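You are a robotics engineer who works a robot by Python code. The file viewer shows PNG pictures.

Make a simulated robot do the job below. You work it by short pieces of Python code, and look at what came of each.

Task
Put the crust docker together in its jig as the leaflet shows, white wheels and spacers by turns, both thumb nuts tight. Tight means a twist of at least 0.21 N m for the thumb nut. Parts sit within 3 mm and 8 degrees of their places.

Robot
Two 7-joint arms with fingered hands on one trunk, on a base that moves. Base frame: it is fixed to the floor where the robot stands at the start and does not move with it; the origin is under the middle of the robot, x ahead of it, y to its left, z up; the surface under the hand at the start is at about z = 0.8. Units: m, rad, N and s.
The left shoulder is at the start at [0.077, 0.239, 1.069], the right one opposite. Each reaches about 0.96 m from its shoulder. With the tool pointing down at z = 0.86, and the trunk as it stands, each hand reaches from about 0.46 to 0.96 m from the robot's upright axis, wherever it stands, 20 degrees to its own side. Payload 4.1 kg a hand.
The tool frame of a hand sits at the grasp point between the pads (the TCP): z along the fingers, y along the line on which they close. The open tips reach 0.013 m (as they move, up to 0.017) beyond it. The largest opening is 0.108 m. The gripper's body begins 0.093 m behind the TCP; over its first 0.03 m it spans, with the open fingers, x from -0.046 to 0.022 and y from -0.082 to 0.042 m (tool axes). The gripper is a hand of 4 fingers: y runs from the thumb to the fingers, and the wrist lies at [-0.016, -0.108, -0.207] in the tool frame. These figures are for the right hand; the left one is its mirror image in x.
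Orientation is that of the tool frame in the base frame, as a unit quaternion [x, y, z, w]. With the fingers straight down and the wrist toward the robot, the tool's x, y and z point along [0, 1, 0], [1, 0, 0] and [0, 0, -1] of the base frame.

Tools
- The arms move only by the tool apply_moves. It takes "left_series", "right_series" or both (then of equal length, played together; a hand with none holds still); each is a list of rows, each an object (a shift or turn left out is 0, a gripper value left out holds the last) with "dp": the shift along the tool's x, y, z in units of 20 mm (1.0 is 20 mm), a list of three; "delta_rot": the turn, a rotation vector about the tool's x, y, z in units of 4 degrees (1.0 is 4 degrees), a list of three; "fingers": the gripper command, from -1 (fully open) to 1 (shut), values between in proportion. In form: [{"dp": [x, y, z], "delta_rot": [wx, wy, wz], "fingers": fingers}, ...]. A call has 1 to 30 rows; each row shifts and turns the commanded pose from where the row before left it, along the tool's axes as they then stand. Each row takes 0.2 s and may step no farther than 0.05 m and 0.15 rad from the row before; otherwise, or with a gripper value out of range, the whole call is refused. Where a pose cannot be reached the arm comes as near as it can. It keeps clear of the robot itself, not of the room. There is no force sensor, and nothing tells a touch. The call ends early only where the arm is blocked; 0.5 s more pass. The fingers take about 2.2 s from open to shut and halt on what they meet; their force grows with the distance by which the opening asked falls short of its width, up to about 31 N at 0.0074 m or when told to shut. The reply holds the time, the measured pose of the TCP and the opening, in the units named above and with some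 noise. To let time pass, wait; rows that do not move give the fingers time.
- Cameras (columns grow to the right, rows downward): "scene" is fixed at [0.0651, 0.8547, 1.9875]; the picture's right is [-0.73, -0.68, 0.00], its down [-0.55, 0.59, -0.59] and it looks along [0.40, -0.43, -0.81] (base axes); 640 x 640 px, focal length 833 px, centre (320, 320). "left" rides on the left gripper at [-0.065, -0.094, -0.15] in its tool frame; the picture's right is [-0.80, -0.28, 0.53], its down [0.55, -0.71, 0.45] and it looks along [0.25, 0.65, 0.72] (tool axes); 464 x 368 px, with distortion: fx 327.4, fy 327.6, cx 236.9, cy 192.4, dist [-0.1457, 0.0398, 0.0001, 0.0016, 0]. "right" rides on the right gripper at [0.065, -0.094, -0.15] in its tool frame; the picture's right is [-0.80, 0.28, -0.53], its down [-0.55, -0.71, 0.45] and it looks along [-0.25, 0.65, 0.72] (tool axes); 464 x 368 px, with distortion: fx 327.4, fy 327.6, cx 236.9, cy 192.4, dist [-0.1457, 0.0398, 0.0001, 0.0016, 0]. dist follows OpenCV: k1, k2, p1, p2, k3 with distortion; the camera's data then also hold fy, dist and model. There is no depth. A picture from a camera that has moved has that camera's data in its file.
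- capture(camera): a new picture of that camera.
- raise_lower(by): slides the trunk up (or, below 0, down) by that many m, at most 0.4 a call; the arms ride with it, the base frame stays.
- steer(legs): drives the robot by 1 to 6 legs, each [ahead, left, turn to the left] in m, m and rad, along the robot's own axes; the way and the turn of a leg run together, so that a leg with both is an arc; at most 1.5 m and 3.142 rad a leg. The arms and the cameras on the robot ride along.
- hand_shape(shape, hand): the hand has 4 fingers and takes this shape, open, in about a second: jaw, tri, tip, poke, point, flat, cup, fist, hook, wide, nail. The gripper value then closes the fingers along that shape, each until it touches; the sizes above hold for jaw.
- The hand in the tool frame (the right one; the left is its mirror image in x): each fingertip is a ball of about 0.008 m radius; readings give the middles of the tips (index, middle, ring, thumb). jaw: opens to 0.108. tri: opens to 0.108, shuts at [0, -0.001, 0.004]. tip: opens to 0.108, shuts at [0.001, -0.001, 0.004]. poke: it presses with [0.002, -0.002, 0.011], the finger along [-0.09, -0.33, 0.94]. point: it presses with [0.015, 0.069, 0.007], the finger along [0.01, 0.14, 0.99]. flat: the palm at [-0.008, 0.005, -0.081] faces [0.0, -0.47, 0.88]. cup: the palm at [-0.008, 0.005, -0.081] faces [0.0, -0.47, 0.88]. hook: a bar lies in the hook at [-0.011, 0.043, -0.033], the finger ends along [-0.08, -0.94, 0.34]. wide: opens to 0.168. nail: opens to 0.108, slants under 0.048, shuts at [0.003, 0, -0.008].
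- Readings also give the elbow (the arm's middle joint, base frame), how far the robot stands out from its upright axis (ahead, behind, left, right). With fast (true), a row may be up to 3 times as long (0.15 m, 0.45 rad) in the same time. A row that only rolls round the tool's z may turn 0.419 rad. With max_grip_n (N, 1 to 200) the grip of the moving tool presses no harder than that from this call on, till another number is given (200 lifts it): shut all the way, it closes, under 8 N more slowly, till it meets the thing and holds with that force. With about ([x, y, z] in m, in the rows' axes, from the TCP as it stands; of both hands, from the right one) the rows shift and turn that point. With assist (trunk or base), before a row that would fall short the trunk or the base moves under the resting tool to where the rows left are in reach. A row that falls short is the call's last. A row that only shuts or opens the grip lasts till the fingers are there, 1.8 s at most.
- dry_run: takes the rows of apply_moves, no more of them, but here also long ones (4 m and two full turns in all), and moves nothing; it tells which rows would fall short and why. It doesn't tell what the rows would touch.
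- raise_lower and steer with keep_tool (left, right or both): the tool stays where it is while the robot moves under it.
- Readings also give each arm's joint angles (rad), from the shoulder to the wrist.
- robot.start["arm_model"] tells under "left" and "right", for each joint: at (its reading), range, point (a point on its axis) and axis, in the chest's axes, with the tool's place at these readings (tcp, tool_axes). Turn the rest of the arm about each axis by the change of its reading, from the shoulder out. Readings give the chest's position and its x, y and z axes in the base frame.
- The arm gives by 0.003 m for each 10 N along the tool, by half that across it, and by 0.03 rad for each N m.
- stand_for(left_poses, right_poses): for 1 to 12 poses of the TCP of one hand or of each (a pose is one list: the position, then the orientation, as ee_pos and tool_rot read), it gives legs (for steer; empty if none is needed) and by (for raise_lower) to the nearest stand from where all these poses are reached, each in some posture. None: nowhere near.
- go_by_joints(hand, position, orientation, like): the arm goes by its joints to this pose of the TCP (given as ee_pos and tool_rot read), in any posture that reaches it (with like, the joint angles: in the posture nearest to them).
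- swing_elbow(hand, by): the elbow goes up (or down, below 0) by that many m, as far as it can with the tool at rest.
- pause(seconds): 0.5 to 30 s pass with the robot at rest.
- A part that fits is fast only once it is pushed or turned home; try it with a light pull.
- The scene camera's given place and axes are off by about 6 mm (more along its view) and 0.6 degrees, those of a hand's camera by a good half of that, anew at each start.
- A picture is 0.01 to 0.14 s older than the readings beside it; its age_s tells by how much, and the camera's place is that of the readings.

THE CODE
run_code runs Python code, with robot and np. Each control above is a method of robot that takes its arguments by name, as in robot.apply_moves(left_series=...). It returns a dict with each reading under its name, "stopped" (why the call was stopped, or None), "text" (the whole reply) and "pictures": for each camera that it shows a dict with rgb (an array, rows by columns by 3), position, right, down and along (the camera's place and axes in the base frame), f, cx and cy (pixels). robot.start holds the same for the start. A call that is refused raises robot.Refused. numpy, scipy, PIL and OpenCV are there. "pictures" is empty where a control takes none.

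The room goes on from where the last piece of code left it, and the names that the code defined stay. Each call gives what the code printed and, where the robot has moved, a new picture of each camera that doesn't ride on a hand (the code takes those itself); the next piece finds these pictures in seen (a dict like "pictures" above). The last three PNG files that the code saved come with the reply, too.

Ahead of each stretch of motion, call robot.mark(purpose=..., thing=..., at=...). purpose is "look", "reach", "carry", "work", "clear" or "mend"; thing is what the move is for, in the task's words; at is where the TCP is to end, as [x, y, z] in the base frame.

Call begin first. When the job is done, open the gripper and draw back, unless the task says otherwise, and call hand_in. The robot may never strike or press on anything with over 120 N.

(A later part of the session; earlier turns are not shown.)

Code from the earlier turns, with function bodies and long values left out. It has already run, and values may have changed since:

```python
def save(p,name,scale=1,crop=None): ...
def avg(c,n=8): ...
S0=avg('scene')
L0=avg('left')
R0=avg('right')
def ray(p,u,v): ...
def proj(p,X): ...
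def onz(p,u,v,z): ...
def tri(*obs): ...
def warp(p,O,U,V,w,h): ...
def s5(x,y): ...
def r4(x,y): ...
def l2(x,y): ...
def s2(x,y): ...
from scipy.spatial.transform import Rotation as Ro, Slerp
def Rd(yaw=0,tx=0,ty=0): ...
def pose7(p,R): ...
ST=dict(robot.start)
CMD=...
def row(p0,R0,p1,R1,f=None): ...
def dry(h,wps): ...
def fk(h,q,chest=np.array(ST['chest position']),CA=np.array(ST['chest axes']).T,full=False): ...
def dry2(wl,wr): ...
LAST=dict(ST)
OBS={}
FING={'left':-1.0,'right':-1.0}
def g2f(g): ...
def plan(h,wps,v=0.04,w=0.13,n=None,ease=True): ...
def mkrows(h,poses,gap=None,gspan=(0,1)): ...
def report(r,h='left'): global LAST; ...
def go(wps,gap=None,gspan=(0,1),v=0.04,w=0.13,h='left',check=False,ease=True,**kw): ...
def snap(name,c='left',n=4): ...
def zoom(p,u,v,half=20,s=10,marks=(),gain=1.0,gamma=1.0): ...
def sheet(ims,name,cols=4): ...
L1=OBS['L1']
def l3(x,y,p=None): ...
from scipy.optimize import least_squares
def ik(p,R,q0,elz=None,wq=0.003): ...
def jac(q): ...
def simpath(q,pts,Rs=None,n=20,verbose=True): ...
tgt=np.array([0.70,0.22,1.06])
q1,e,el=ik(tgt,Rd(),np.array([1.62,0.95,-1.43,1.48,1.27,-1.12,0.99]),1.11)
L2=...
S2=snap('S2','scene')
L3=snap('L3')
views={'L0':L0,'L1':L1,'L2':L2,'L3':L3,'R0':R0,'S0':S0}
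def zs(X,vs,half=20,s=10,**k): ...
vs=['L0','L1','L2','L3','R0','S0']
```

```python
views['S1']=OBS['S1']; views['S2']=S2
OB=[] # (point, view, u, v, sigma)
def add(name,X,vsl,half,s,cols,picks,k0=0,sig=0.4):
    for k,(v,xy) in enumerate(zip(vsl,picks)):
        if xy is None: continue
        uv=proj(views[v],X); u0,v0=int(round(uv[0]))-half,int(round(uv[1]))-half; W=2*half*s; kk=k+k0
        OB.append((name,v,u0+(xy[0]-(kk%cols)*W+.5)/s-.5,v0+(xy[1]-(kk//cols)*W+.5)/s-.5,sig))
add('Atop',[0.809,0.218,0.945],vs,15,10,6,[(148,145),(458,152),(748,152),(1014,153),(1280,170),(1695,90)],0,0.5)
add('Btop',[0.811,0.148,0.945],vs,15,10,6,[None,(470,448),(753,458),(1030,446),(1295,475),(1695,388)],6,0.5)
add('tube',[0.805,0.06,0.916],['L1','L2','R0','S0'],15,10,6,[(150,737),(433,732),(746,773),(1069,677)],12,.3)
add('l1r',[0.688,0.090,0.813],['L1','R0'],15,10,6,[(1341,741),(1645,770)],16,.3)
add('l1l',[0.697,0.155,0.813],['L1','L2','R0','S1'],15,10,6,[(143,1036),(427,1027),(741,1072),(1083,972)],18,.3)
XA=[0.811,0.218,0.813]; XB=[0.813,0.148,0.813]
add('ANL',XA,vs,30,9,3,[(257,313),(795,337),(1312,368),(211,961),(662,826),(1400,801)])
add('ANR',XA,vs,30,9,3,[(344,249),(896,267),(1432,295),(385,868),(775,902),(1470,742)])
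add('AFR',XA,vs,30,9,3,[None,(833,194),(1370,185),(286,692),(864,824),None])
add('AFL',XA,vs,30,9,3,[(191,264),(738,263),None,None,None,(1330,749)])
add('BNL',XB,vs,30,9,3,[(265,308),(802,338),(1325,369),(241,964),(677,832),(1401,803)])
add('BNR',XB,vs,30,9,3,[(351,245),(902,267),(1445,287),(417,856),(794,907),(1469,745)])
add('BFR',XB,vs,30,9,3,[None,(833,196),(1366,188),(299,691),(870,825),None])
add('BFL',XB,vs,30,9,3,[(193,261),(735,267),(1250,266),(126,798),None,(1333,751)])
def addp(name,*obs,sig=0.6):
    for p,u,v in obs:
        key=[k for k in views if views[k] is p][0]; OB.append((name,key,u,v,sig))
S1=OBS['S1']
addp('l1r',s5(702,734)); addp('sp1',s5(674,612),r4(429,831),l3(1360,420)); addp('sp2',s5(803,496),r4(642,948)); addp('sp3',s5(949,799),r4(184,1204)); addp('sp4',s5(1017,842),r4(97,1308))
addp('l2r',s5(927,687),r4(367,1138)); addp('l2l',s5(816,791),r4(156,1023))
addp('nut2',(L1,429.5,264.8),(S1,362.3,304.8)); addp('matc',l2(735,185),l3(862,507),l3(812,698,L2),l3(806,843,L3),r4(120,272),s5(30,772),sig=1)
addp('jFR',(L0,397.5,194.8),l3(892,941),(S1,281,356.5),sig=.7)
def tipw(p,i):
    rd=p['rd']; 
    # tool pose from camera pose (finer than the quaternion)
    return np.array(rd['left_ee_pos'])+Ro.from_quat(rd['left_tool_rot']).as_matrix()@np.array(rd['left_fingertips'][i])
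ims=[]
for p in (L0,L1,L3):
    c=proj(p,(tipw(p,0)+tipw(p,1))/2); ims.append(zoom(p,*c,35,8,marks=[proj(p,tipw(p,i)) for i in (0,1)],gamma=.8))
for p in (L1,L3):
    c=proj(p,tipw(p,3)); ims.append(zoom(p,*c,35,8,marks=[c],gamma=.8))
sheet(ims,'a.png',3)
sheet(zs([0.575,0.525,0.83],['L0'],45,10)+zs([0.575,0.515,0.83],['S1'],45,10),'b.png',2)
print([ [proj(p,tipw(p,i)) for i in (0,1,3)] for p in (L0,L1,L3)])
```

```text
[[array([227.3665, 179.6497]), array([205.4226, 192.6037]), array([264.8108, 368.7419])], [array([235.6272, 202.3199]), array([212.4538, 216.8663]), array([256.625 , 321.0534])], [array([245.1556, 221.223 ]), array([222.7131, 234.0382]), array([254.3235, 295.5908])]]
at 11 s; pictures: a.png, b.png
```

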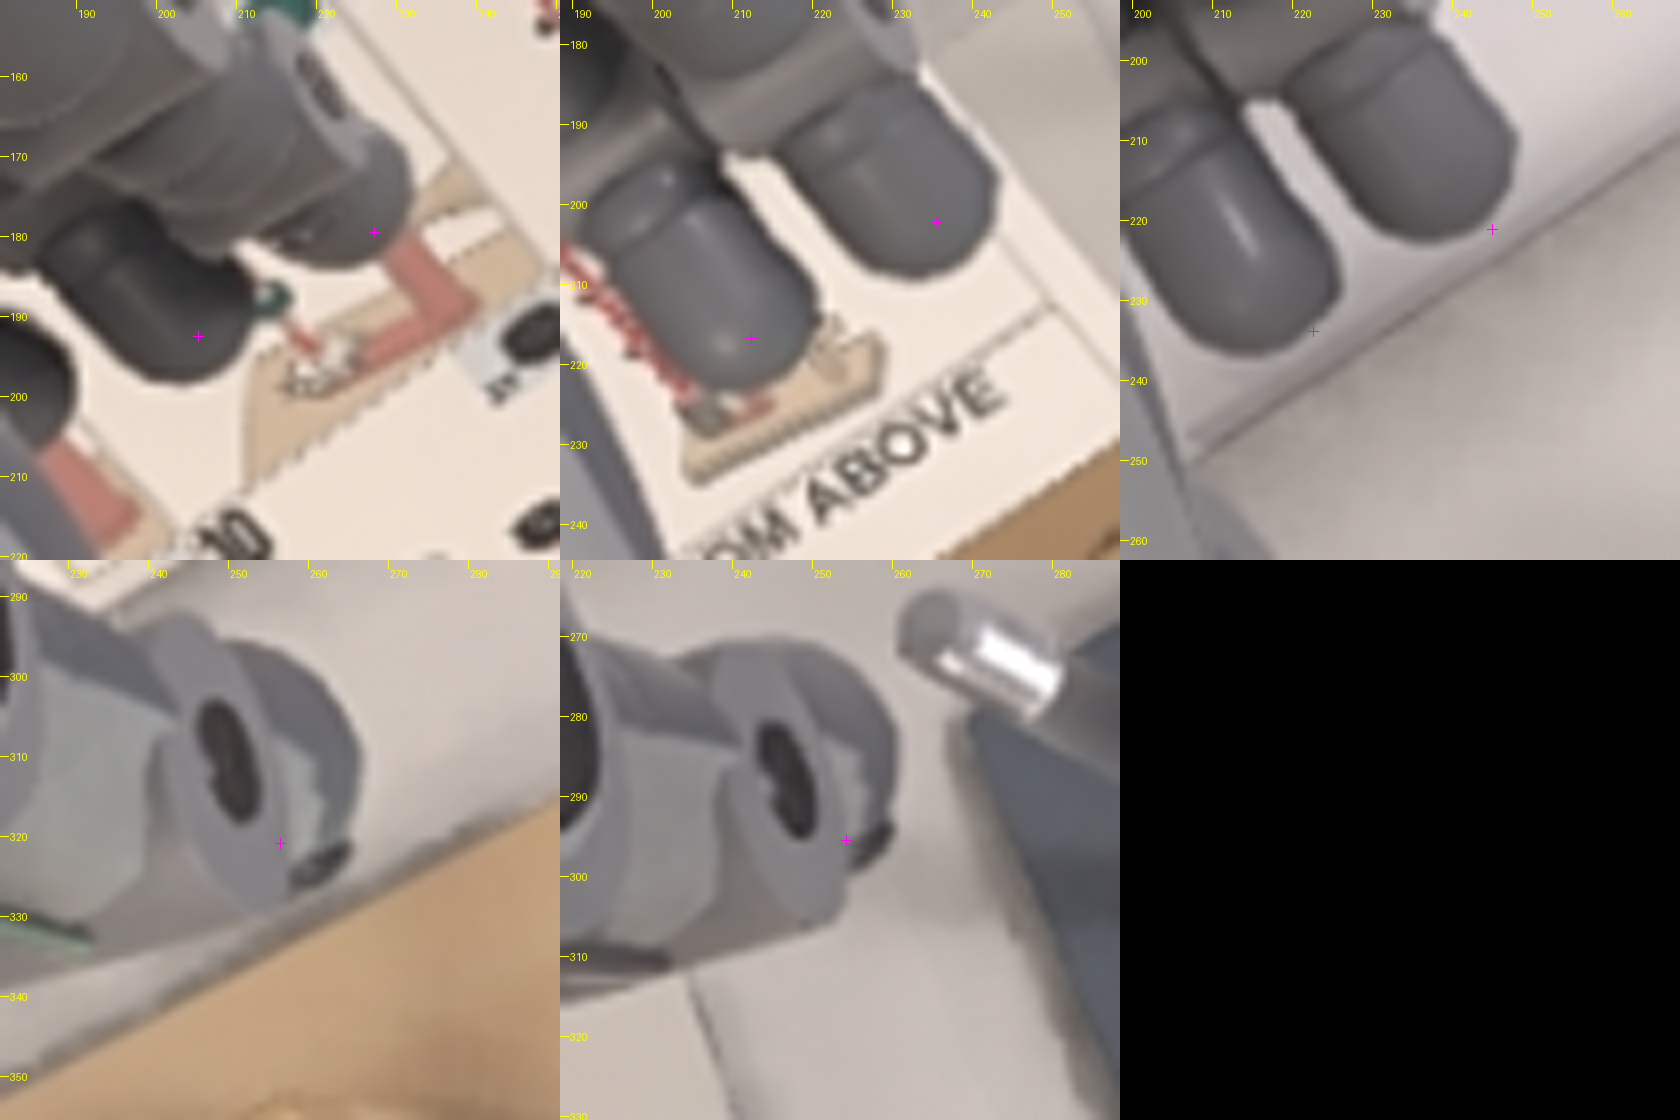

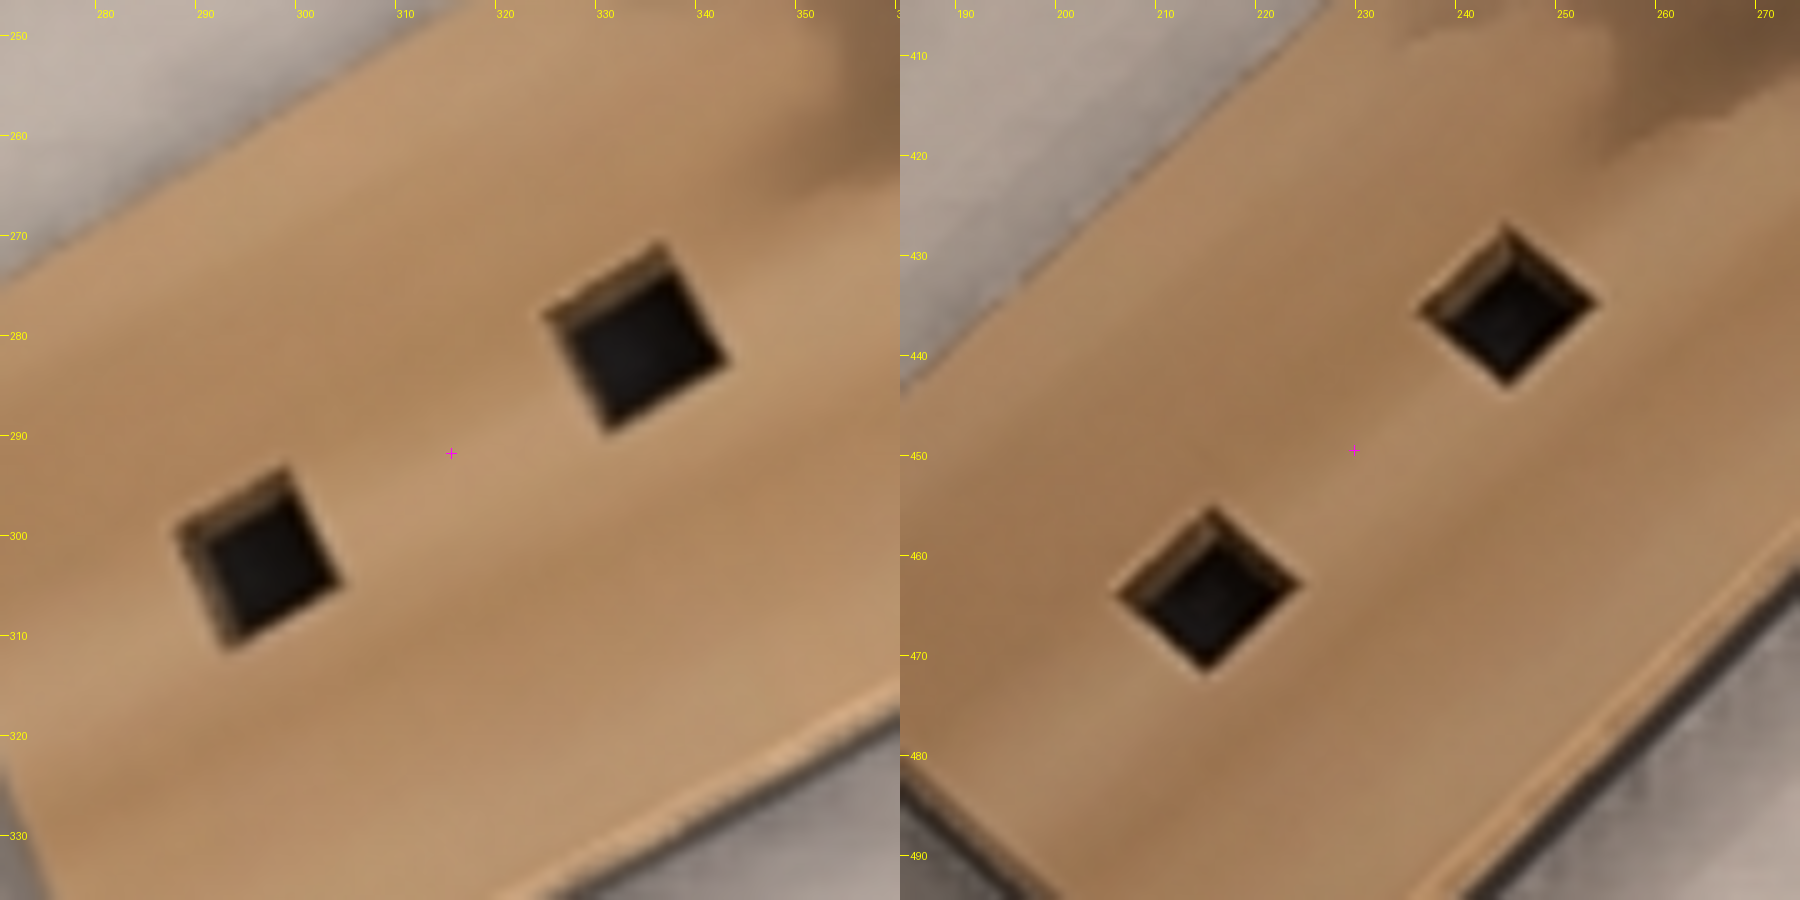

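```python
for nm,a,b in [('p1FL',(173,527),(1113,594)),('p1FR',(288,464),(1213,505)),('p1NR',(345,583),(1305,584)),('p1NL',(227,654),(1206,674)),('p2FL',(541,315),(1415,312)),('p2FR',(662,239),(1507,224)),('p2NR',(732,364),(1600,303)),('p2NL',(607,436),(1507,389))]:
    add(nm,[0.575,0.525,0.83],['L0'],45,10,2,[a],0); add(nm,[0.575,0.515,0.83],['S1'],45,10,2,[b],1)
TIPS=[('L0',0,221.5,173.5),('L0',1,202,187.5),('L1',0,232.3,198.3),('L1',1,209.8,212.3),('L3',0,236.8,211.3),('L3',1,214.5,225.3)]
def camof(v): return {'L':'left','R':'right','S':'scene'}[v[0]]
CAL={c:np.zeros(6) for c in('left','right','scene')}
def cor(p,c,x=None,extra=None):
    x=CAL[c] if x is None else x
    M=np.array([p['right'],p['down'],p['along']]).T
    U_,_,V_=np.linalg.svd(M); M=U_@V_
    q=dict(p); q['position']=np.array(p['position'])+M@x[:3]; M2=M@Ro.from_rotvec(x[3:6]).as_matrix()
    if extra is not None:
        q['position']=q['position']+extra[:3]; M2=Ro.from_rotvec(extra[3:]).as_matrix()@M2
    q['right'],q['down'],q['along']=M2.T
    return q
PT={}; EXTRA={}
def ba(same_z=(),vert=(),verbose=True):
    names=sorted({o[0] for o in OB if sum(1 for b in OB if b[0]==o[0])>=2}); cams=['left','right','scene']
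    lv=sorted({o[1] for o in OB if o[1][0]=='L'})
    X0=[PT[n] if n in PT else tri(*[(views[o[1]],o[2],o[3]) for o in OB if o[0]==n])[0] for n in names]
    x0=np.r_[np.concatenate([CAL[c] for c in cams]),np.zeros(6*len(lv)),np.ravel(X0)]
    idx={n:i for i,n in enumerate(names)}; ob=[o for o in OB if o[0] in idx]; no=18+6*len(lv)
    byv={v:[o for o in ob if o[1]==v] for v in {o[1] for o in ob}}
    def f(x,det=False):
        C={c:x[6*i:6*i+6] for i,c in enumerate(cams)}; X=x[no:].reshape(-1,3); E={v:x[18+6*i:24+6*i] for i,v in enumerate(lv)}
        r=[];D=[]; cv={}
        for v,oo in byv.items():
            cv[v]=cor(views[v],camof(v),C[camof(v)],E.get(v))
            e=proj(cv[v],X[[idx[o[0]] for o in oo]])-np.array([o[2:4] for o in oo])
            r.append((e/np.array([o[4] for o in oo])[:,None]).ravel()); D+=[(o[0],v,ee.round(1)) for o,ee in zip(oo,e)]
        for v,i,u,w in TIPS:
            e=proj(cor(views[v],'left',C['left']),tipw(views[v],i))-[u,w]; r.append(e/3.0); D.append(('tip',v,e.round(1)))
        for c in cams:
            s=(0.005,0.009) if c=='scene' else (0.003,0.005); r+= [C[c][:3]/s[0],C[c][3:]/s[1]]
        for v in lv: r+=[E[v][:3]/0.0003,E[v][3:]/0.001]
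        for g in same_z:
            z=np.array([X[idx[n],2] for n in g]); r.append((z-z.mean())/0.0003)
        if det: return D
        return np.concatenate(r)
    s=least_squares(f,x0,x_scale=0.001,loss='soft_l1',f_scale=1.5)
    for i,c in enumerate(cams): CAL[c]=s.x[6*i:6*i+6]
    for i,v in enumerate(lv): EXTRA[v]=s.x[18+6*i:24+6*i]
    for n,i in idx.items(): PT[n]=s.x[no+3*i:no+3+3*i]
    if verbose:
        for c in cams: print(c,CAL[c][:3]*1000,np.degrees(CAL[c][3:]))
        for v in lv: print(v,(EXTRA[v][:3]*1000).round(1),np.degrees(EXTRA[v][3:]).round(2))
        print('cost',s.cost,len(s.fun)-len(s.x)); print([d for d in f(s.x,True) if np.abs(d[2]).max()>0.9])
SZ=[['ANL','ANR','AFR','AFL','BNL','BNR','BFR','BFL'],['p1FL','p1FR','p1NR','p1NL','p2FL','p2FR','p2NR','p2NL','jFR'],['l1l','l1r'],['l2l','l2r'],['Atop','Btop'],['sp1','sp2','sp3']]
ba(SZ)
for n in PT: print(n,PT[n])
```

```text
left [ 3.8884  4.1271 -1.8489] [ 0.0634 -0.1349 -0.1594]
right [0.852  0.0194 2.2301] [-0.1167  0.0157  0.5512]
scene [-2.8334  2.471  -5.0504] [-0.4712 -0.0735  0.3992]
L0 [-0.2 -0.2 -0.1] [-0.04  0.13 -0.05]
L1 [0.2 0.3 0.1] [ 0.06 -0.08  0.04]
L2 [0.1 0.1 0.2] [ 0.   -0.05  0.03]
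L3 [-0.1 -0.2 -0.2] [-0.01  0.02 -0.01]
cost 33.840466225479645 152
[('matc', 'L0', array([-0.9, -1.2])), ('matc', 'L3', array([1. , 0.2])), ('jFR', 'L1', array([-1.8, -0. ])), ('tip', 'L0', array([1.2, 0.7])), ('tip', 'L0', array([-1. , -0.4])), ('tip', 'L1', array([-1.9, -2.1])), ('tip', 'L1', array([-2.3, -1.6])), ('tip', 'L3', array([2.7, 3.4])), ('tip', 'L3', array([2.9, 2.2]))]
AFL [0.8137 0.2286 0.8183]
AFR [0.8149 0.2081 0.8182]
ANL [0.7938 0.2278 0.8182]
ANR [0.794  0.2074 0.8183]
Atop [0.8038 0.2176 0.9453]
BFL [0.8153 0.1585 0.8183]
BFR [0.8161 0.1382 0.8182]
BNL [0.795  0.1578 0.8182]
BNR [0.7957 0.1377 0.8183]
Btop [0.8056 0.1476 0.9453]
jFR [0.6367 0.3488 0.8197]
l1l [0.6973 0.1542 0.8111]
l1r [0.6882 0.0897 0.8111]
l2l [0.6369 0.0867 0.8182]
l2r [0.6383 0.0214 0.8182]
matc [0.862  0.2684 0.8058]
nut2 [0.6078 0.1779 0.8226]
p1FL [0.5833 0.5687 0.8197]
p1FR [0.5831 0.5481 0.8197]
p1NL [0.5624 0.5684 0.8198]
p1NR [0.5629 0.5475 0.8197]
p2FL [0.5842 0.5037 0.8198]
p2FR [0.585  0.4829 0.8197]
p2NL [0.5637 0.5032 0.8197]
p2NR [0.5639 0.4826 0.8197]
sp1 [0.7333 0.0546 0.8146]
sp2 [ 0.7369 -0.0236  0.8145]
sp3 [0.6003 0.054  0.8145]
sp4 [0.5675 0.0576 0.8206]
tube [0.807  0.0579 0.9124]
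at 11 s; pictures: none, as the robot has not moved
```

```python
def grip(gap=0.0,n=None,h='left',extra=0):
    kw={} if n is None else {'max_grip_n':n}
    rows=[{'fingers':g2f(gap)}]+[{}]*extra
    r=robot.apply_moves(**{h+'_series':rows},**kw); FING[h]=g2f(gap); report(r,h); print('  tips',r[h+'_fingertips']); return r
def LC(p): return cor(p,'left')
def SC(p): return cor(p,'scene')
go([([0.803,0.2177,0.955],Rd()),([0.803,0.2177,0.919],Rd())],gap=0.03,v=0.03)
L4=snap('L4')
grip(0,12)
L5=snap('L5')
sheet([zoom(L4,260,260,90,4),zoom(L5,260,260,90,4)],'a.png')
```

```text
t 12.0 left pos [0.8032 0.2194 0.9202] err mm [0.2 1.7 1.2] rot err deg [0.08 0.08 0.16] gap 0.0306 stopped None
t 13.9 left pos [0.8031 0.2193 0.9204] err mm [0.1 1.6 1.4] rot err deg [0.   0.   0.16] gap 0.0 stopped None
  tips [[-0.0085, 0.0033, 0.0043], [0.0093, 0.0032, 0.0022], [0.0275, -0.0063, -0.0651], [-0.0014, -0.0048, 0.0007]]
at 14 s; pictures: scene, a.png
```

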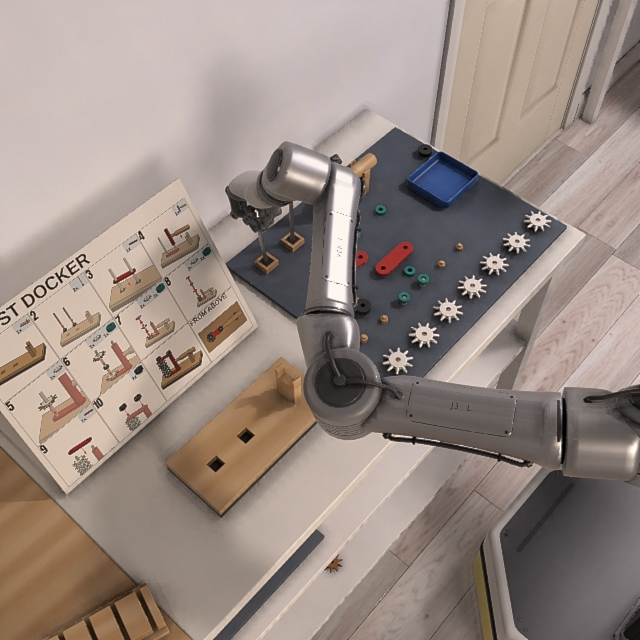

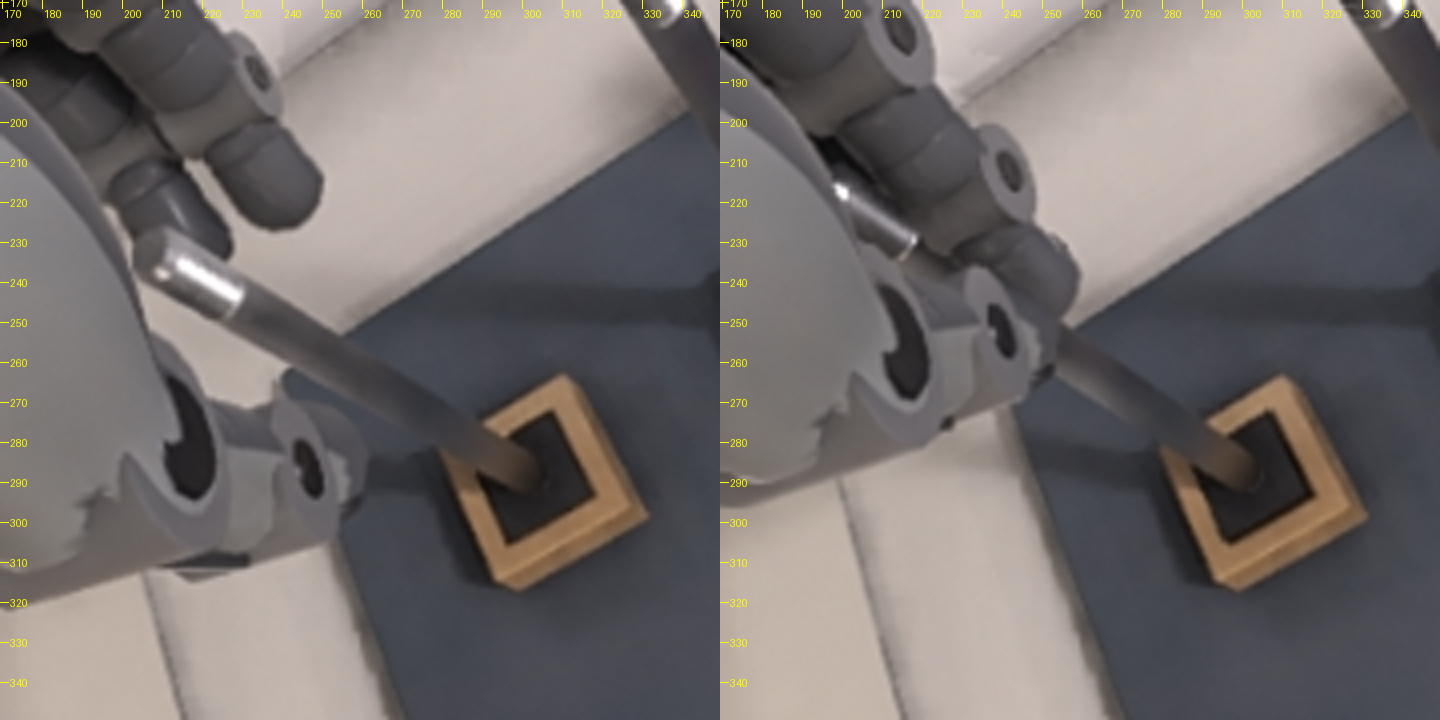

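```python
S5=snap('S5','scene')
sheet([zoom(L4,235,245,55,8,gamma=.7),zoom(L5,235,245,55,8,gamma=.7)],'a.png')
sheet([zoom(S5,262,235,45,10,gamma=.7),zoom(S0,262,235,45,10,gamma=.7)],'b.png')
for dx,dy in [(0,0),(0.005,0),(0.01,0),(0.01,0.002),(0.01,0.004)]:
    print(dx,dy,proj(LC(L5),PT['Atop']+[dx,dy,0]),proj(LC(L5),PT['Atop']+[dx*.9,dy*.9,-0.014]))
print(proj(LC(L5),[0.804,0.2177,0.817]))
print(LAST['text'])
```

```text
0 0 [208.7155 231.2153] [223.876  240.5308]
0.005 0 [206.5915 223.8256] [221.8244 234.0994]
0.01 0 [204.5497 216.6991] [219.8376 227.8591]
0.01 0.002 [201.6989 218.6478] [217.356  229.4964]
0.01 0.004 [198.868 220.583] [214.8886 231.1238]
[303.0509 288.2845]
clock: 13.9
left_ee_pos: [0.8031, 0.2193, 0.9204]
left_tool_rot: [0.706, 0.708, 0.0, 0.0]
left_finger_gap: 0.0
left_shape: tri
left_fingertips: [[-0.0085, 0.0033, 0.0043], [0.0093, 0.0032, 0.0022], [0.0275, -0.0063, -0.0651], [-0.0014, -0.0048, 0.0007]]
left_joint angles: [1.225, 0.822, -0.923, 1.518, 0.923, -1.354, 0.89]
left_elbow: [0.422, 0.4265, 1.036]
right_ee_pos: [0.4823, -0.5409, 1.0773]
right_tool_rot: [0.737, 0.676, 0.0, -0.002]
right_finger_gap: 0.1078
right_shape: jaw
right_fingertips: [[0.0091, 0.0611, 0.0034], [-0.0104, 0.0614, 0.0041], [-0.0283, 0.0616, -0.0001], [-0.0074, -0.0605, 0.0021]]
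right_joint angles: [1.419, 2.068, -1.211, 1.726, -1.279, 1.131, -3.012]
right_elbow: [0.0497, -0.5934, 1.2151]
left joints allow a turn about the tool's z of: [1.396, -1.745]
trunk travel left (down, up): [-0.575, 0.365]
robot x, y, heading: [-0.0021, 0.0002, 0.005]
stands out: [0.853, 0.289, 0.505, 0.683]
chest position: [0.0035, -0.0016, 1.0661]
chest axes: [[1.0, 0.0, -0.0036], [0.0, 1.0, 0.0012], [0.0036, -0.0012, 1.0]]
at 14 s; pictures: a.png, b.png
```

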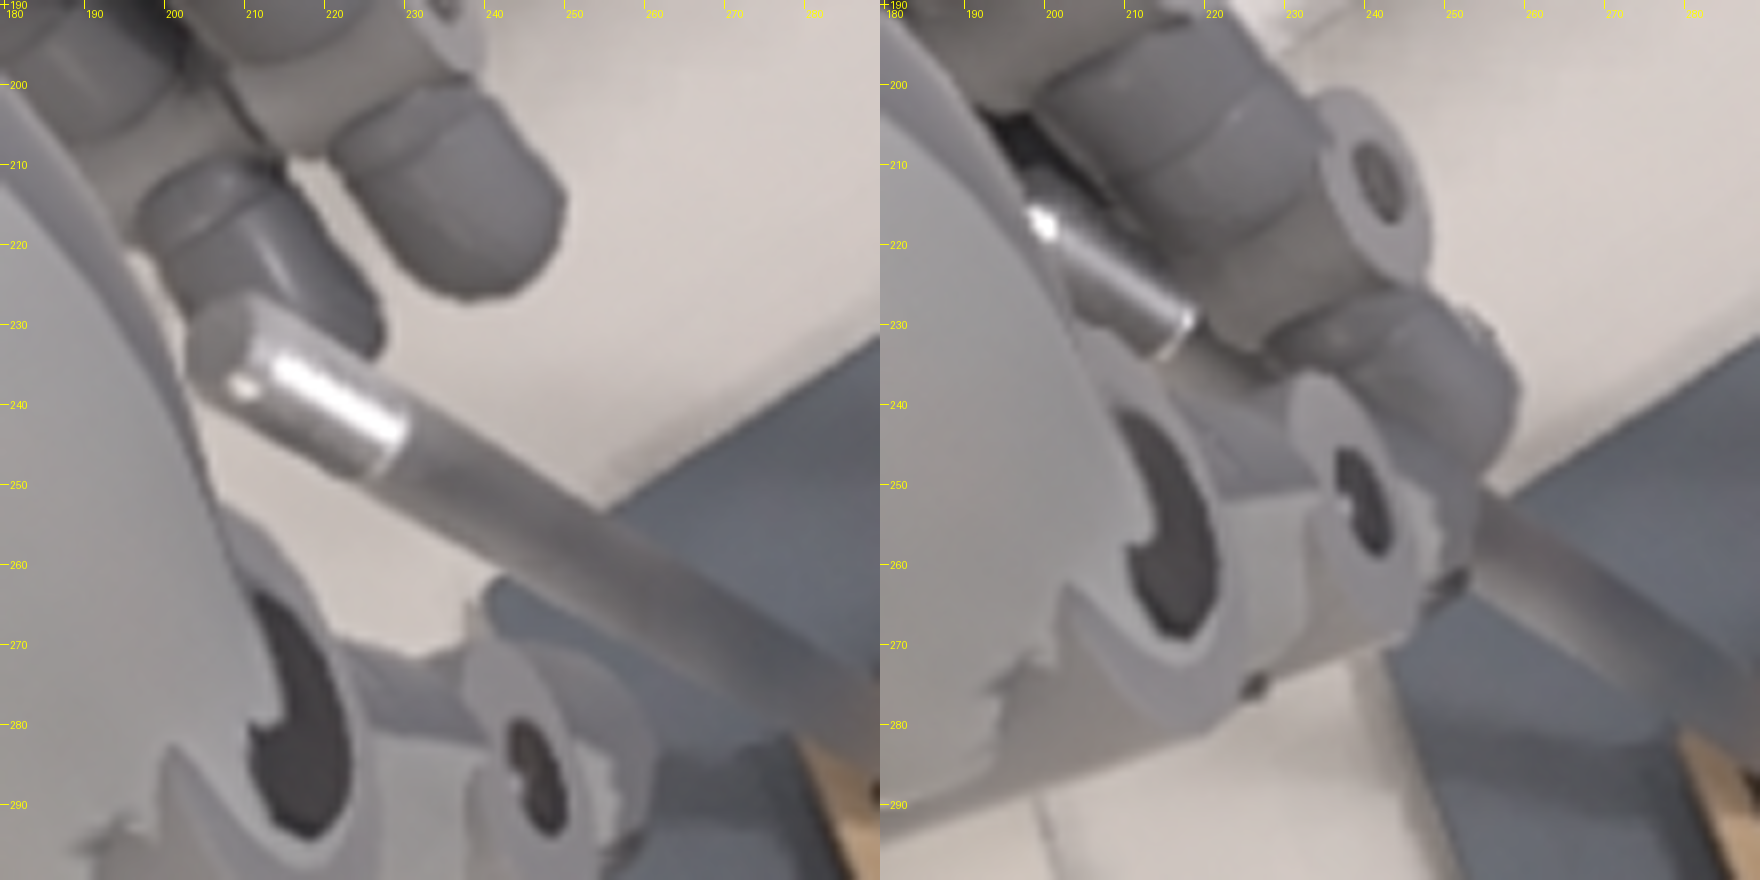

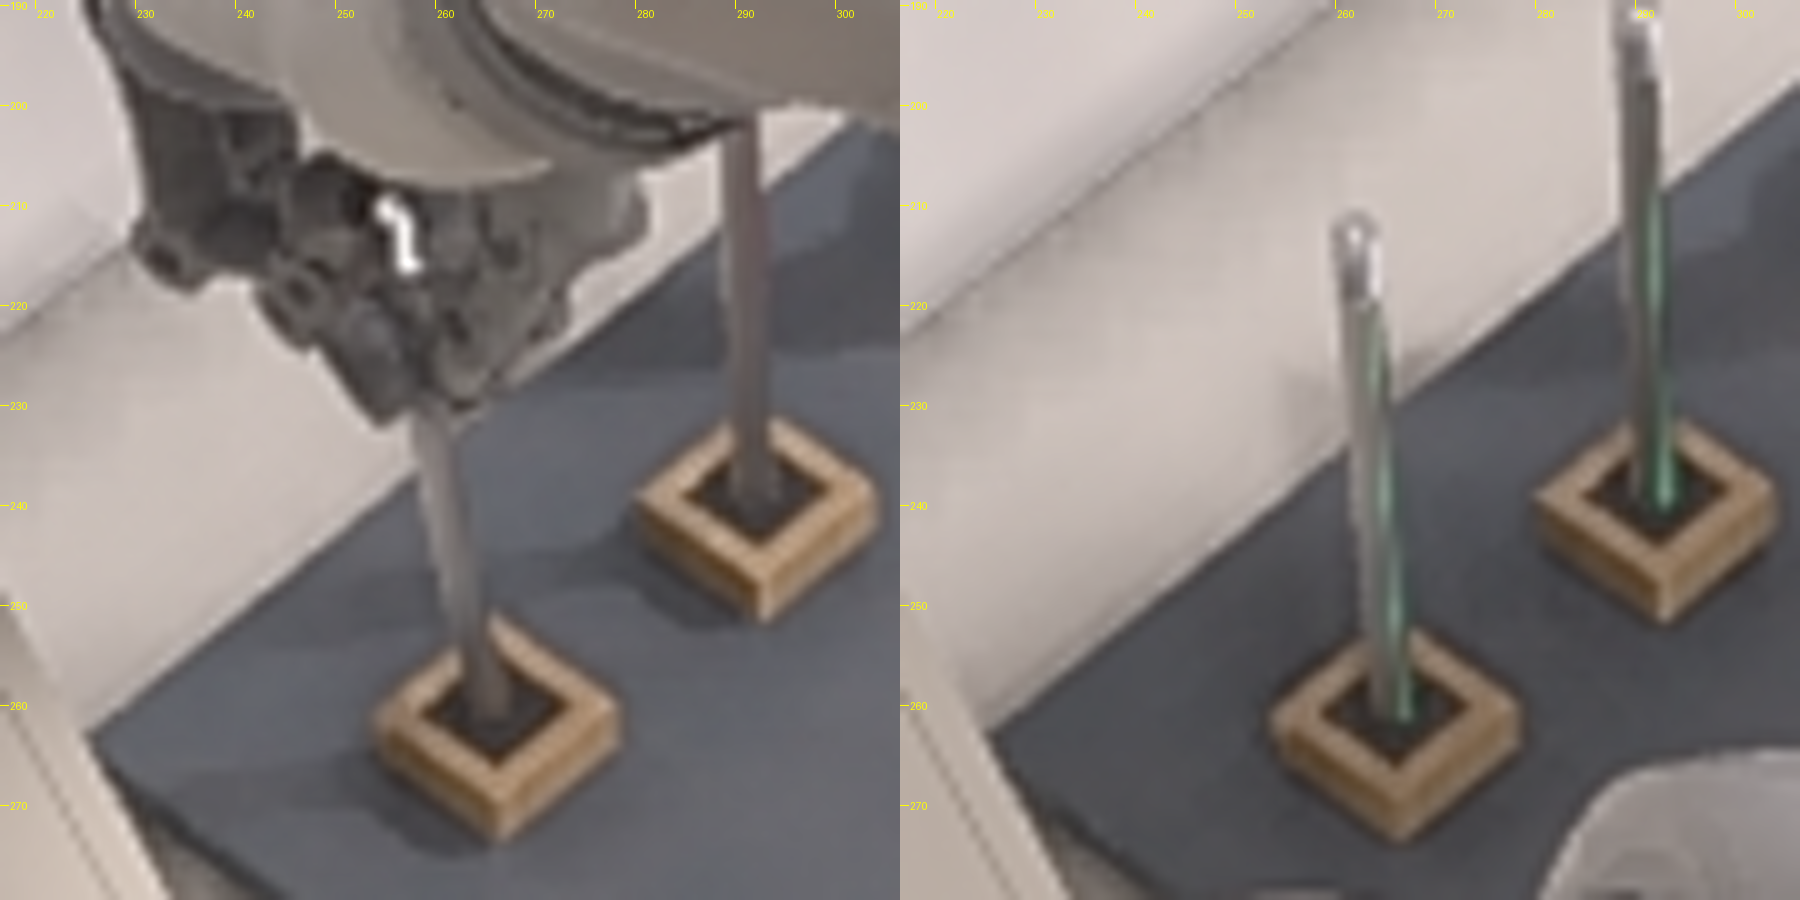

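```python
def tipsw(p): return [tipw(p,i) for i in range(4)]
sheet([zoom(S5,255,222,30,14,marks=list(proj(SC(S5),tipsw(S5))),gamma=.7),zoom(L5,235,245,42,10,marks=list(proj(LC(L5),tipsw(L5))),gamma=.7),
       zoom(L4,235,250,42,10,marks=list(proj(LC(L4),tipsw(L4))),gamma=.7)],'a.png',2)
print(L4['rd']['left_fingertips'])
```

```text
[[-0.0095, 0.0222, 0.0041], [0.0096, 0.0229, 0.0039], [0.0275, -0.0072, -0.0601], [0.0005, -0.0224, 0.0023]]
at 14 s; pictures: a.png
```

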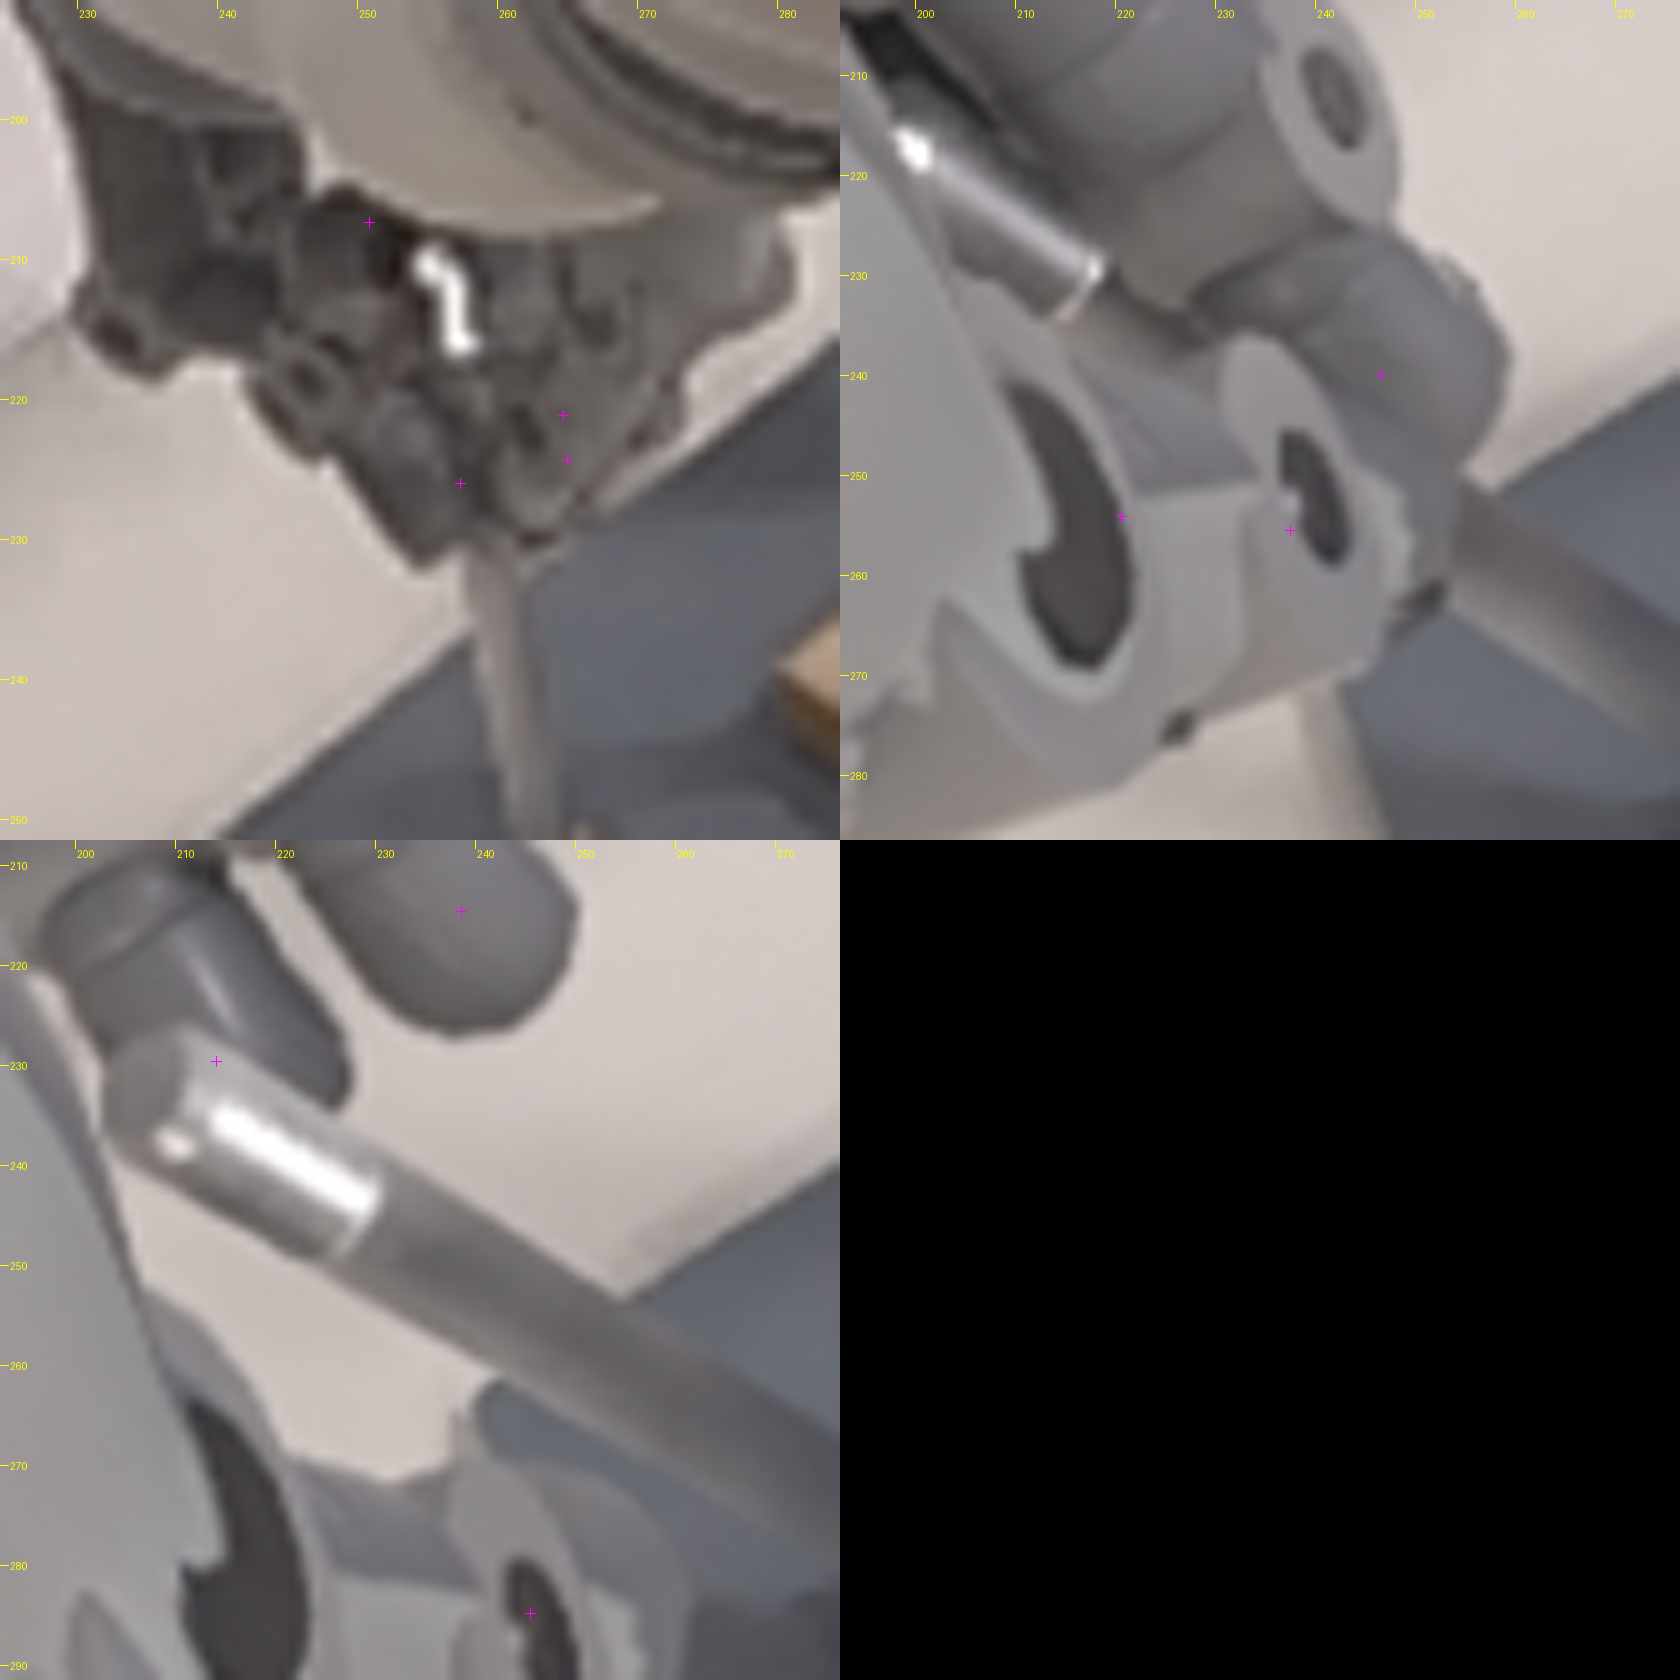

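```python
S0['rd']=ST
def tipr(p,i):
    rd=p['rd']; return np.array(rd['right_ee_pos'])+Ro.from_quat(rd['right_tool_rot']).as_matrix()@np.array(rd['right_fingertips'][i])
ims=[]
for p,fn in ((S0,tipw),(S1,tipw),(S2,tipw),(S0,tipr)):
    uv=proj(SC(p),[fn(p,i) for i in range(4)])
    print(uv.round(1).tolist())
    ims.append(zoom(p,*(uv[0]+uv[1])/2,18,12,marks=list(uv),gamma=.7)); ims.append(zoom(p,*uv[3],18,12,marks=list(uv),gamma=.7))
sheet(ims,'a.png',4)
```

```text
[[239.5, 318.3], [228.1, 326.2], [217.4, 333.4], [299.7, 380.1]]
[[308.3, 230.6], [299.3, 237.4], [313.6, 230.4], [341.2, 261.7]]
[[290.1, 182.6], [281.6, 188.6], [294.0, 179.2], [320.4, 210.2]]
[[413.8, 127.1], [421.0, 121.5], [427.9, 114.2], [479.2, 155.9]]
at 14 s; pictures: a.png
```

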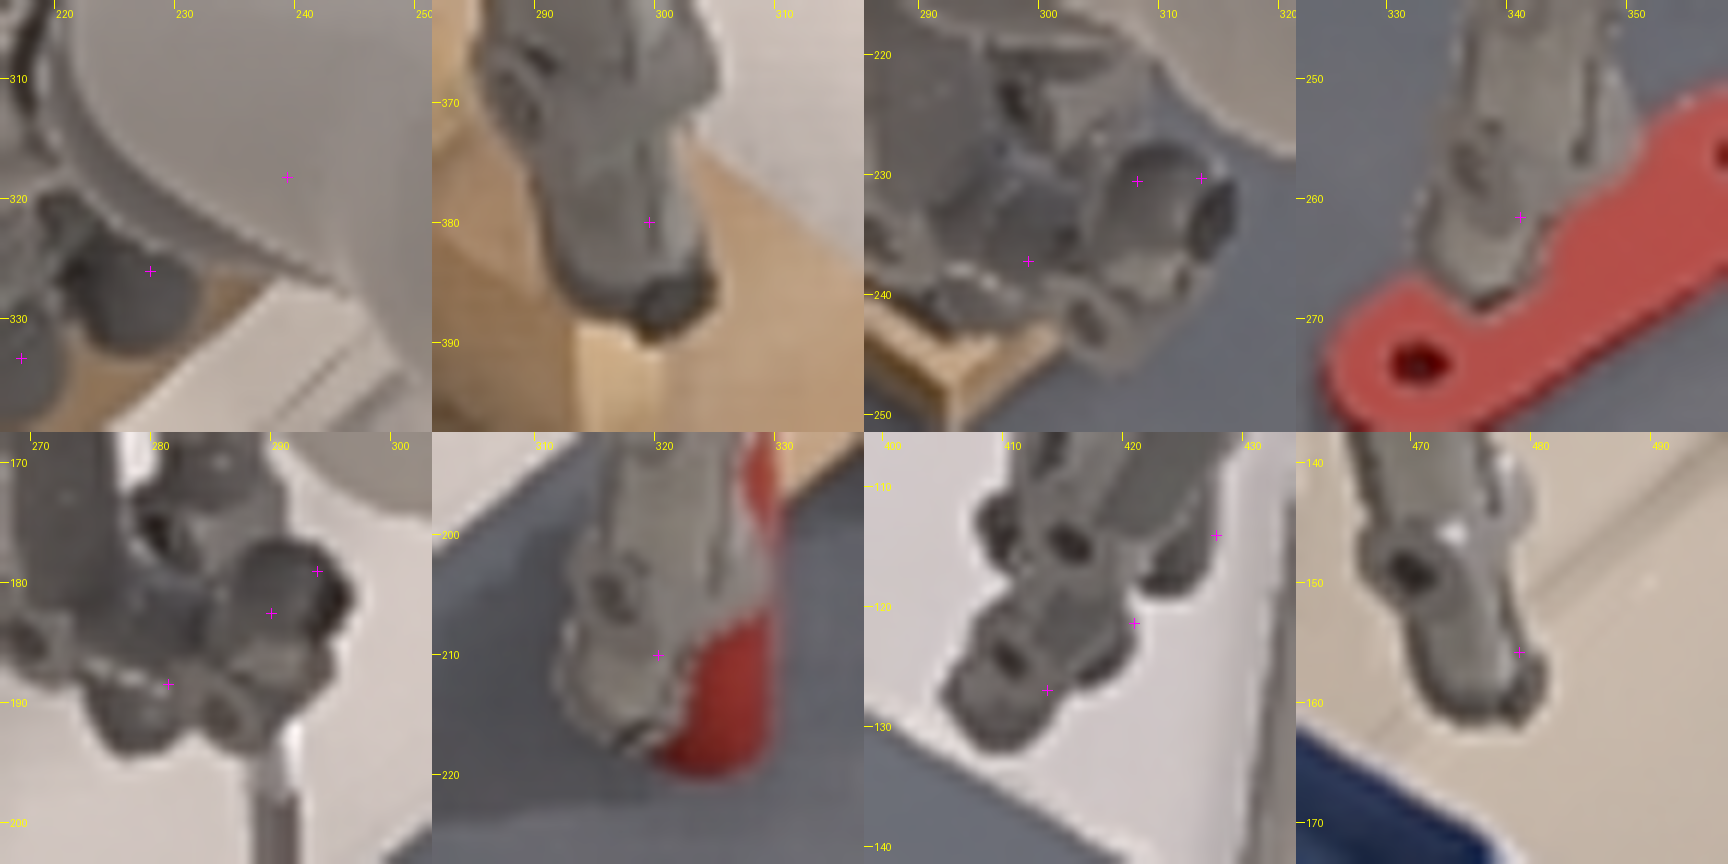

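```python
views.update(S5=S5,L4=L4,L5=L5)
TIPS=[('L0',0,221.5,173.5),('L0',1,202,187.5),('L1',0,232.3,198.3),('L1',1,209.8,212.3),('L4',0,238.7,215.5),('L5',0,247.5,238.7)]
KN=[] # known 3D points: view, X, u, v, sigma
for v,i,u,w in TIPS: KN.append((v,tipw(views[v],i),u,w,1.5))
for v,i,u,w in [('S0',1,226.5,327.3),('S0',2,215.3,333.7),('S0',3,296.8,382.3),('S1',3,337.7,263.5),('S1',2,310.3,232.5),('S2',1,278.8,189.7),('S2',2,290.7,181.3),('S2',3,317,212.7),('S5',1,254,228),('S5',3,262.5,226)]: KN.append((v,tipw(views[v],i),u,w,0.9))
for i,u,w in [(0,409.6,127.7),(1,416.6,122.3),(2,423.3,115),(3,475.2,157.2)]: KN.append(('S0',tipr(S0,i),u,w,0.9))
addp('Atop',(L4,207.3,232.2)); addp('ANL',(L4,170+506/4-.4,170+546/4-.4)); addp('ANR',(L4,170+597/4-.4,170+495/4-.4)); addp('AFR',(L4,170+552/4-.4,170+410/4-.4))
def ba(same_z=(),verbose=True):
    names=sorted({o[0] for o in OB if sum(1 for b in OB if b[0]==o[0])>=2}); cams=['left','right','scene']
    lv=sorted({o[1] for o in OB if o[1][0]=='L'})
    X0=[PT[n] if n in PT else tri(*[(cor(views[o[1]],camof(o[1])),o[2],o[3]) for o in OB if o[0]==n])[0] for n in names]
    x0=np.r_[np.concatenate([CAL[c] for c in cams]),np.zeros(6*len(lv)),np.ravel(X0)]
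    idx={n:i for i,n in enumerate(names)}; ob=[o for o in OB if o[0] in idx]; no=18+6*len(lv)
    byv={v:[o for o in ob if o[1]==v] for v in sorted({o[1] for o in ob})}
    def f(x,det=False):
        C={c:x[6*i:6*i+6] for i,c in enumerate(cams)}; X=x[no:].reshape(-1,3); E={v:x[18+6*i:24+6*i] for i,v in enumerate(lv)}
        r=[];D=[]; cv={}
        for v,oo in byv.items():
            cv[v]=cor(views[v],camof(v),C[camof(v)],E.get(v))
            e=proj(cv[v],X[[idx[o[0]] for o in oo]])-np.array([o[2:4] for o in oo])
            r.append((e/np.array([o[4] for o in oo])[:,None]).ravel())
            if det: D+=[(o[0],v,ee.round(1)) for o,ee in zip(oo,e)]
        c2={v:cor(views[v],camof(v),C[camof(v)]) for v in {k[0] for k in KN}}
        for v,Xk,u,w,sg in KN:
            e=proj(c2[v],Xk)-[u,w]; r.append(e/sg); D.append(('tip',v,e.round(1)))
        for c in cams:
            s=(0.005,0.009) if c=='scene' else (0.003,0.005); r+= [C[c][:3]/s[0]/[1,1,2],C[c][3:]/s[1]]
        for v in lv: r+=[E[v][:3]/0.0003,E[v][3:]/0.001]
        for g in same_z:
            z=np.array([X[idx[n],2] for n in g]); r.append((z-z.mean())/0.0003)
        if det: return D
        return np.concatenate(r)
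    s=least_squares(f,x0,x_scale=0.001,loss='soft_l1',f_scale=1.5)
    for i,c in enumerate(cams): CAL[c]=s.x[6*i:6*i+6]
    for i,v in enumerate(lv): EXTRA[v]=s.x[18+6*i:24+6*i]
    for n,i in idx.items(): PT[n]=s.x[no+3*i:no+3+3*i]
    if verbose:
        for c in cams: print(c,CAL[c][:3]*1000,np.degrees(CAL[c][3:]))
        for v in lv: print(v,(EXTRA[v][:3]*1000).round(1),np.degrees(EXTRA[v][3:]).round(2))
        print('cost',s.cost,len(s.fun)-len(s.x)); print([(d[0],d[1],d[2].tolist()) for d in f(s.x,True) if np.abs(d[2]).max()>0.9])
        print('sd left',np.sqrt(np.diag(np.linalg.inv(s.jac.T@s.jac)))[:6]*1000)
ba(SZ)
for n in PT: print(n,PT[n])
```

```text
left [ 3.9097  3.7151 -9.7719] [ 0.1079 -0.1872  0.0427]
right [ 3.3853  1.7415 -5.0584] [-0.2028  0.0221  0.7236]
scene [ -0.1219   1.0075 -11.3245] [-0.4644 -0.008   0.6368]
L0 [-0.1 -0.2 -0.1] [-0.04  0.06 -0.06]
L1 [0.2 0.4 0.2] [ 0.07 -0.09  0.05]
L2 [-0.   0.1  0.2] [ 0.01 -0.02  0.03]
L3 [-0.3 -0.1 -0.3] [-0.01  0.06 -0.01]
L4 [ 0.1 -0.2 -0.1] [-0.02 -0.02 -0.01]
cost 45.00245574848859 188
[('matc', 'L0', [-0.9, -1.1]), ('jFR', 'L1', [-1.6, -0.1]), ('matc', 'L3', [1.0, 0.2]), ('tip', 'L0', [1.9, 2.2]), ('tip', 'L1', [-1.3, -1.3]), ('tip', 'L1', [-0.9, -1.2]), ('tip', 'S0', [-0.4, 1.3]), ('tip', 'S0', [0.1, -1.2])]
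sd left [0.6652 0.6349 1.1773 2.0778 2.2077 1.9397]
AFL [0.8086 0.2269 0.8248]
AFR [0.8095 0.2064 0.8247]
ANL [0.7887 0.2262 0.8248]
ANR [0.7888 0.2057 0.8248]
Atop [0.7986 0.2157 0.9519]
BFL [0.8099 0.1569 0.8248]
BFR [0.8106 0.1367 0.8247]
BNL [0.7896 0.1562 0.8248]
BNR [0.7903 0.1361 0.8248]
Btop [0.8    0.1457 0.9518]
jFR [0.6325 0.3474 0.8253]
l1l [0.6921 0.1529 0.8175]
l1r [0.6828 0.0886 0.8175]
l2l [0.6315 0.0857 0.8244]
l2r [0.6326 0.0205 0.8244]
matc [0.8569 0.2665 0.8125]
nut2 [0.603  0.1766 0.8281]
p1FL [0.58   0.5676 0.8254]
p1FR [0.5798 0.5469 0.8254]
p1NL [0.5591 0.5673 0.8254]
p1NR [0.5595 0.5465 0.8254]
p2FL [0.5807 0.5025 0.8254]
p2FR [0.5814 0.4816 0.8254]
p2NL [0.5601 0.5021 0.8254]
p2NR [0.5603 0.4815 0.8254]
sp1 [0.7276 0.0534 0.8209]
sp2 [ 0.7309 -0.0248  0.8209]
sp3 [0.5948 0.0532 0.8208]
sp4 [0.5621 0.0568 0.8266]
tube [0.801  0.0563 0.9188]
at 14 s; pictures: none, as the robot has not moved
```

```python
def cur(h='left'): return np.array(LAST[h+'_ee_pos'])
def rel(d,R=None): return (CMD['left'][0]+np.array(d,float),CMD['left'][1] if R is None else R)
robot.mark(purpose='carry',thing='first bolt',at=[0.565,0.557,0.928])
go([rel([-0.0105,-0.0025,0.002])],v=0.006)
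L6=snap('L6')
go([rel([0,0,0.035])],v=0.012)
L7=snap('L7'); S7=snap('S7','scene'); print(LAST['left_fingertips'])
sheet([zoom(L6,260,260,90,5,gamma=.7),zoom(L7,260,260,90,5,gamma=.7)],'a.png')
sheet([zoom(S7,262,225,50,8,gamma=.7)],'b.png')
```

```text
t 15.0 left pos [0.7928 0.2145 0.9217] err mm [ 0.3 -0.7  0.7] rot err deg [0.08 0.08 0.16] gap 0.0 stopped None
t 16.3 left pos [0.7929 0.2147 0.9563] err mm [ 0.4 -0.5  0.3] rot err deg [0.   0.   0.16] gap 0.0 stopped None
[[-0.0085, 0.0033, 0.0043], [0.01, 0.0031, 0.0027], [0.0274, -0.0051, -0.0704], [-0.0022, -0.0026, 0.0021]]
at 16 s; pictures: scene, a.png, b.png
```

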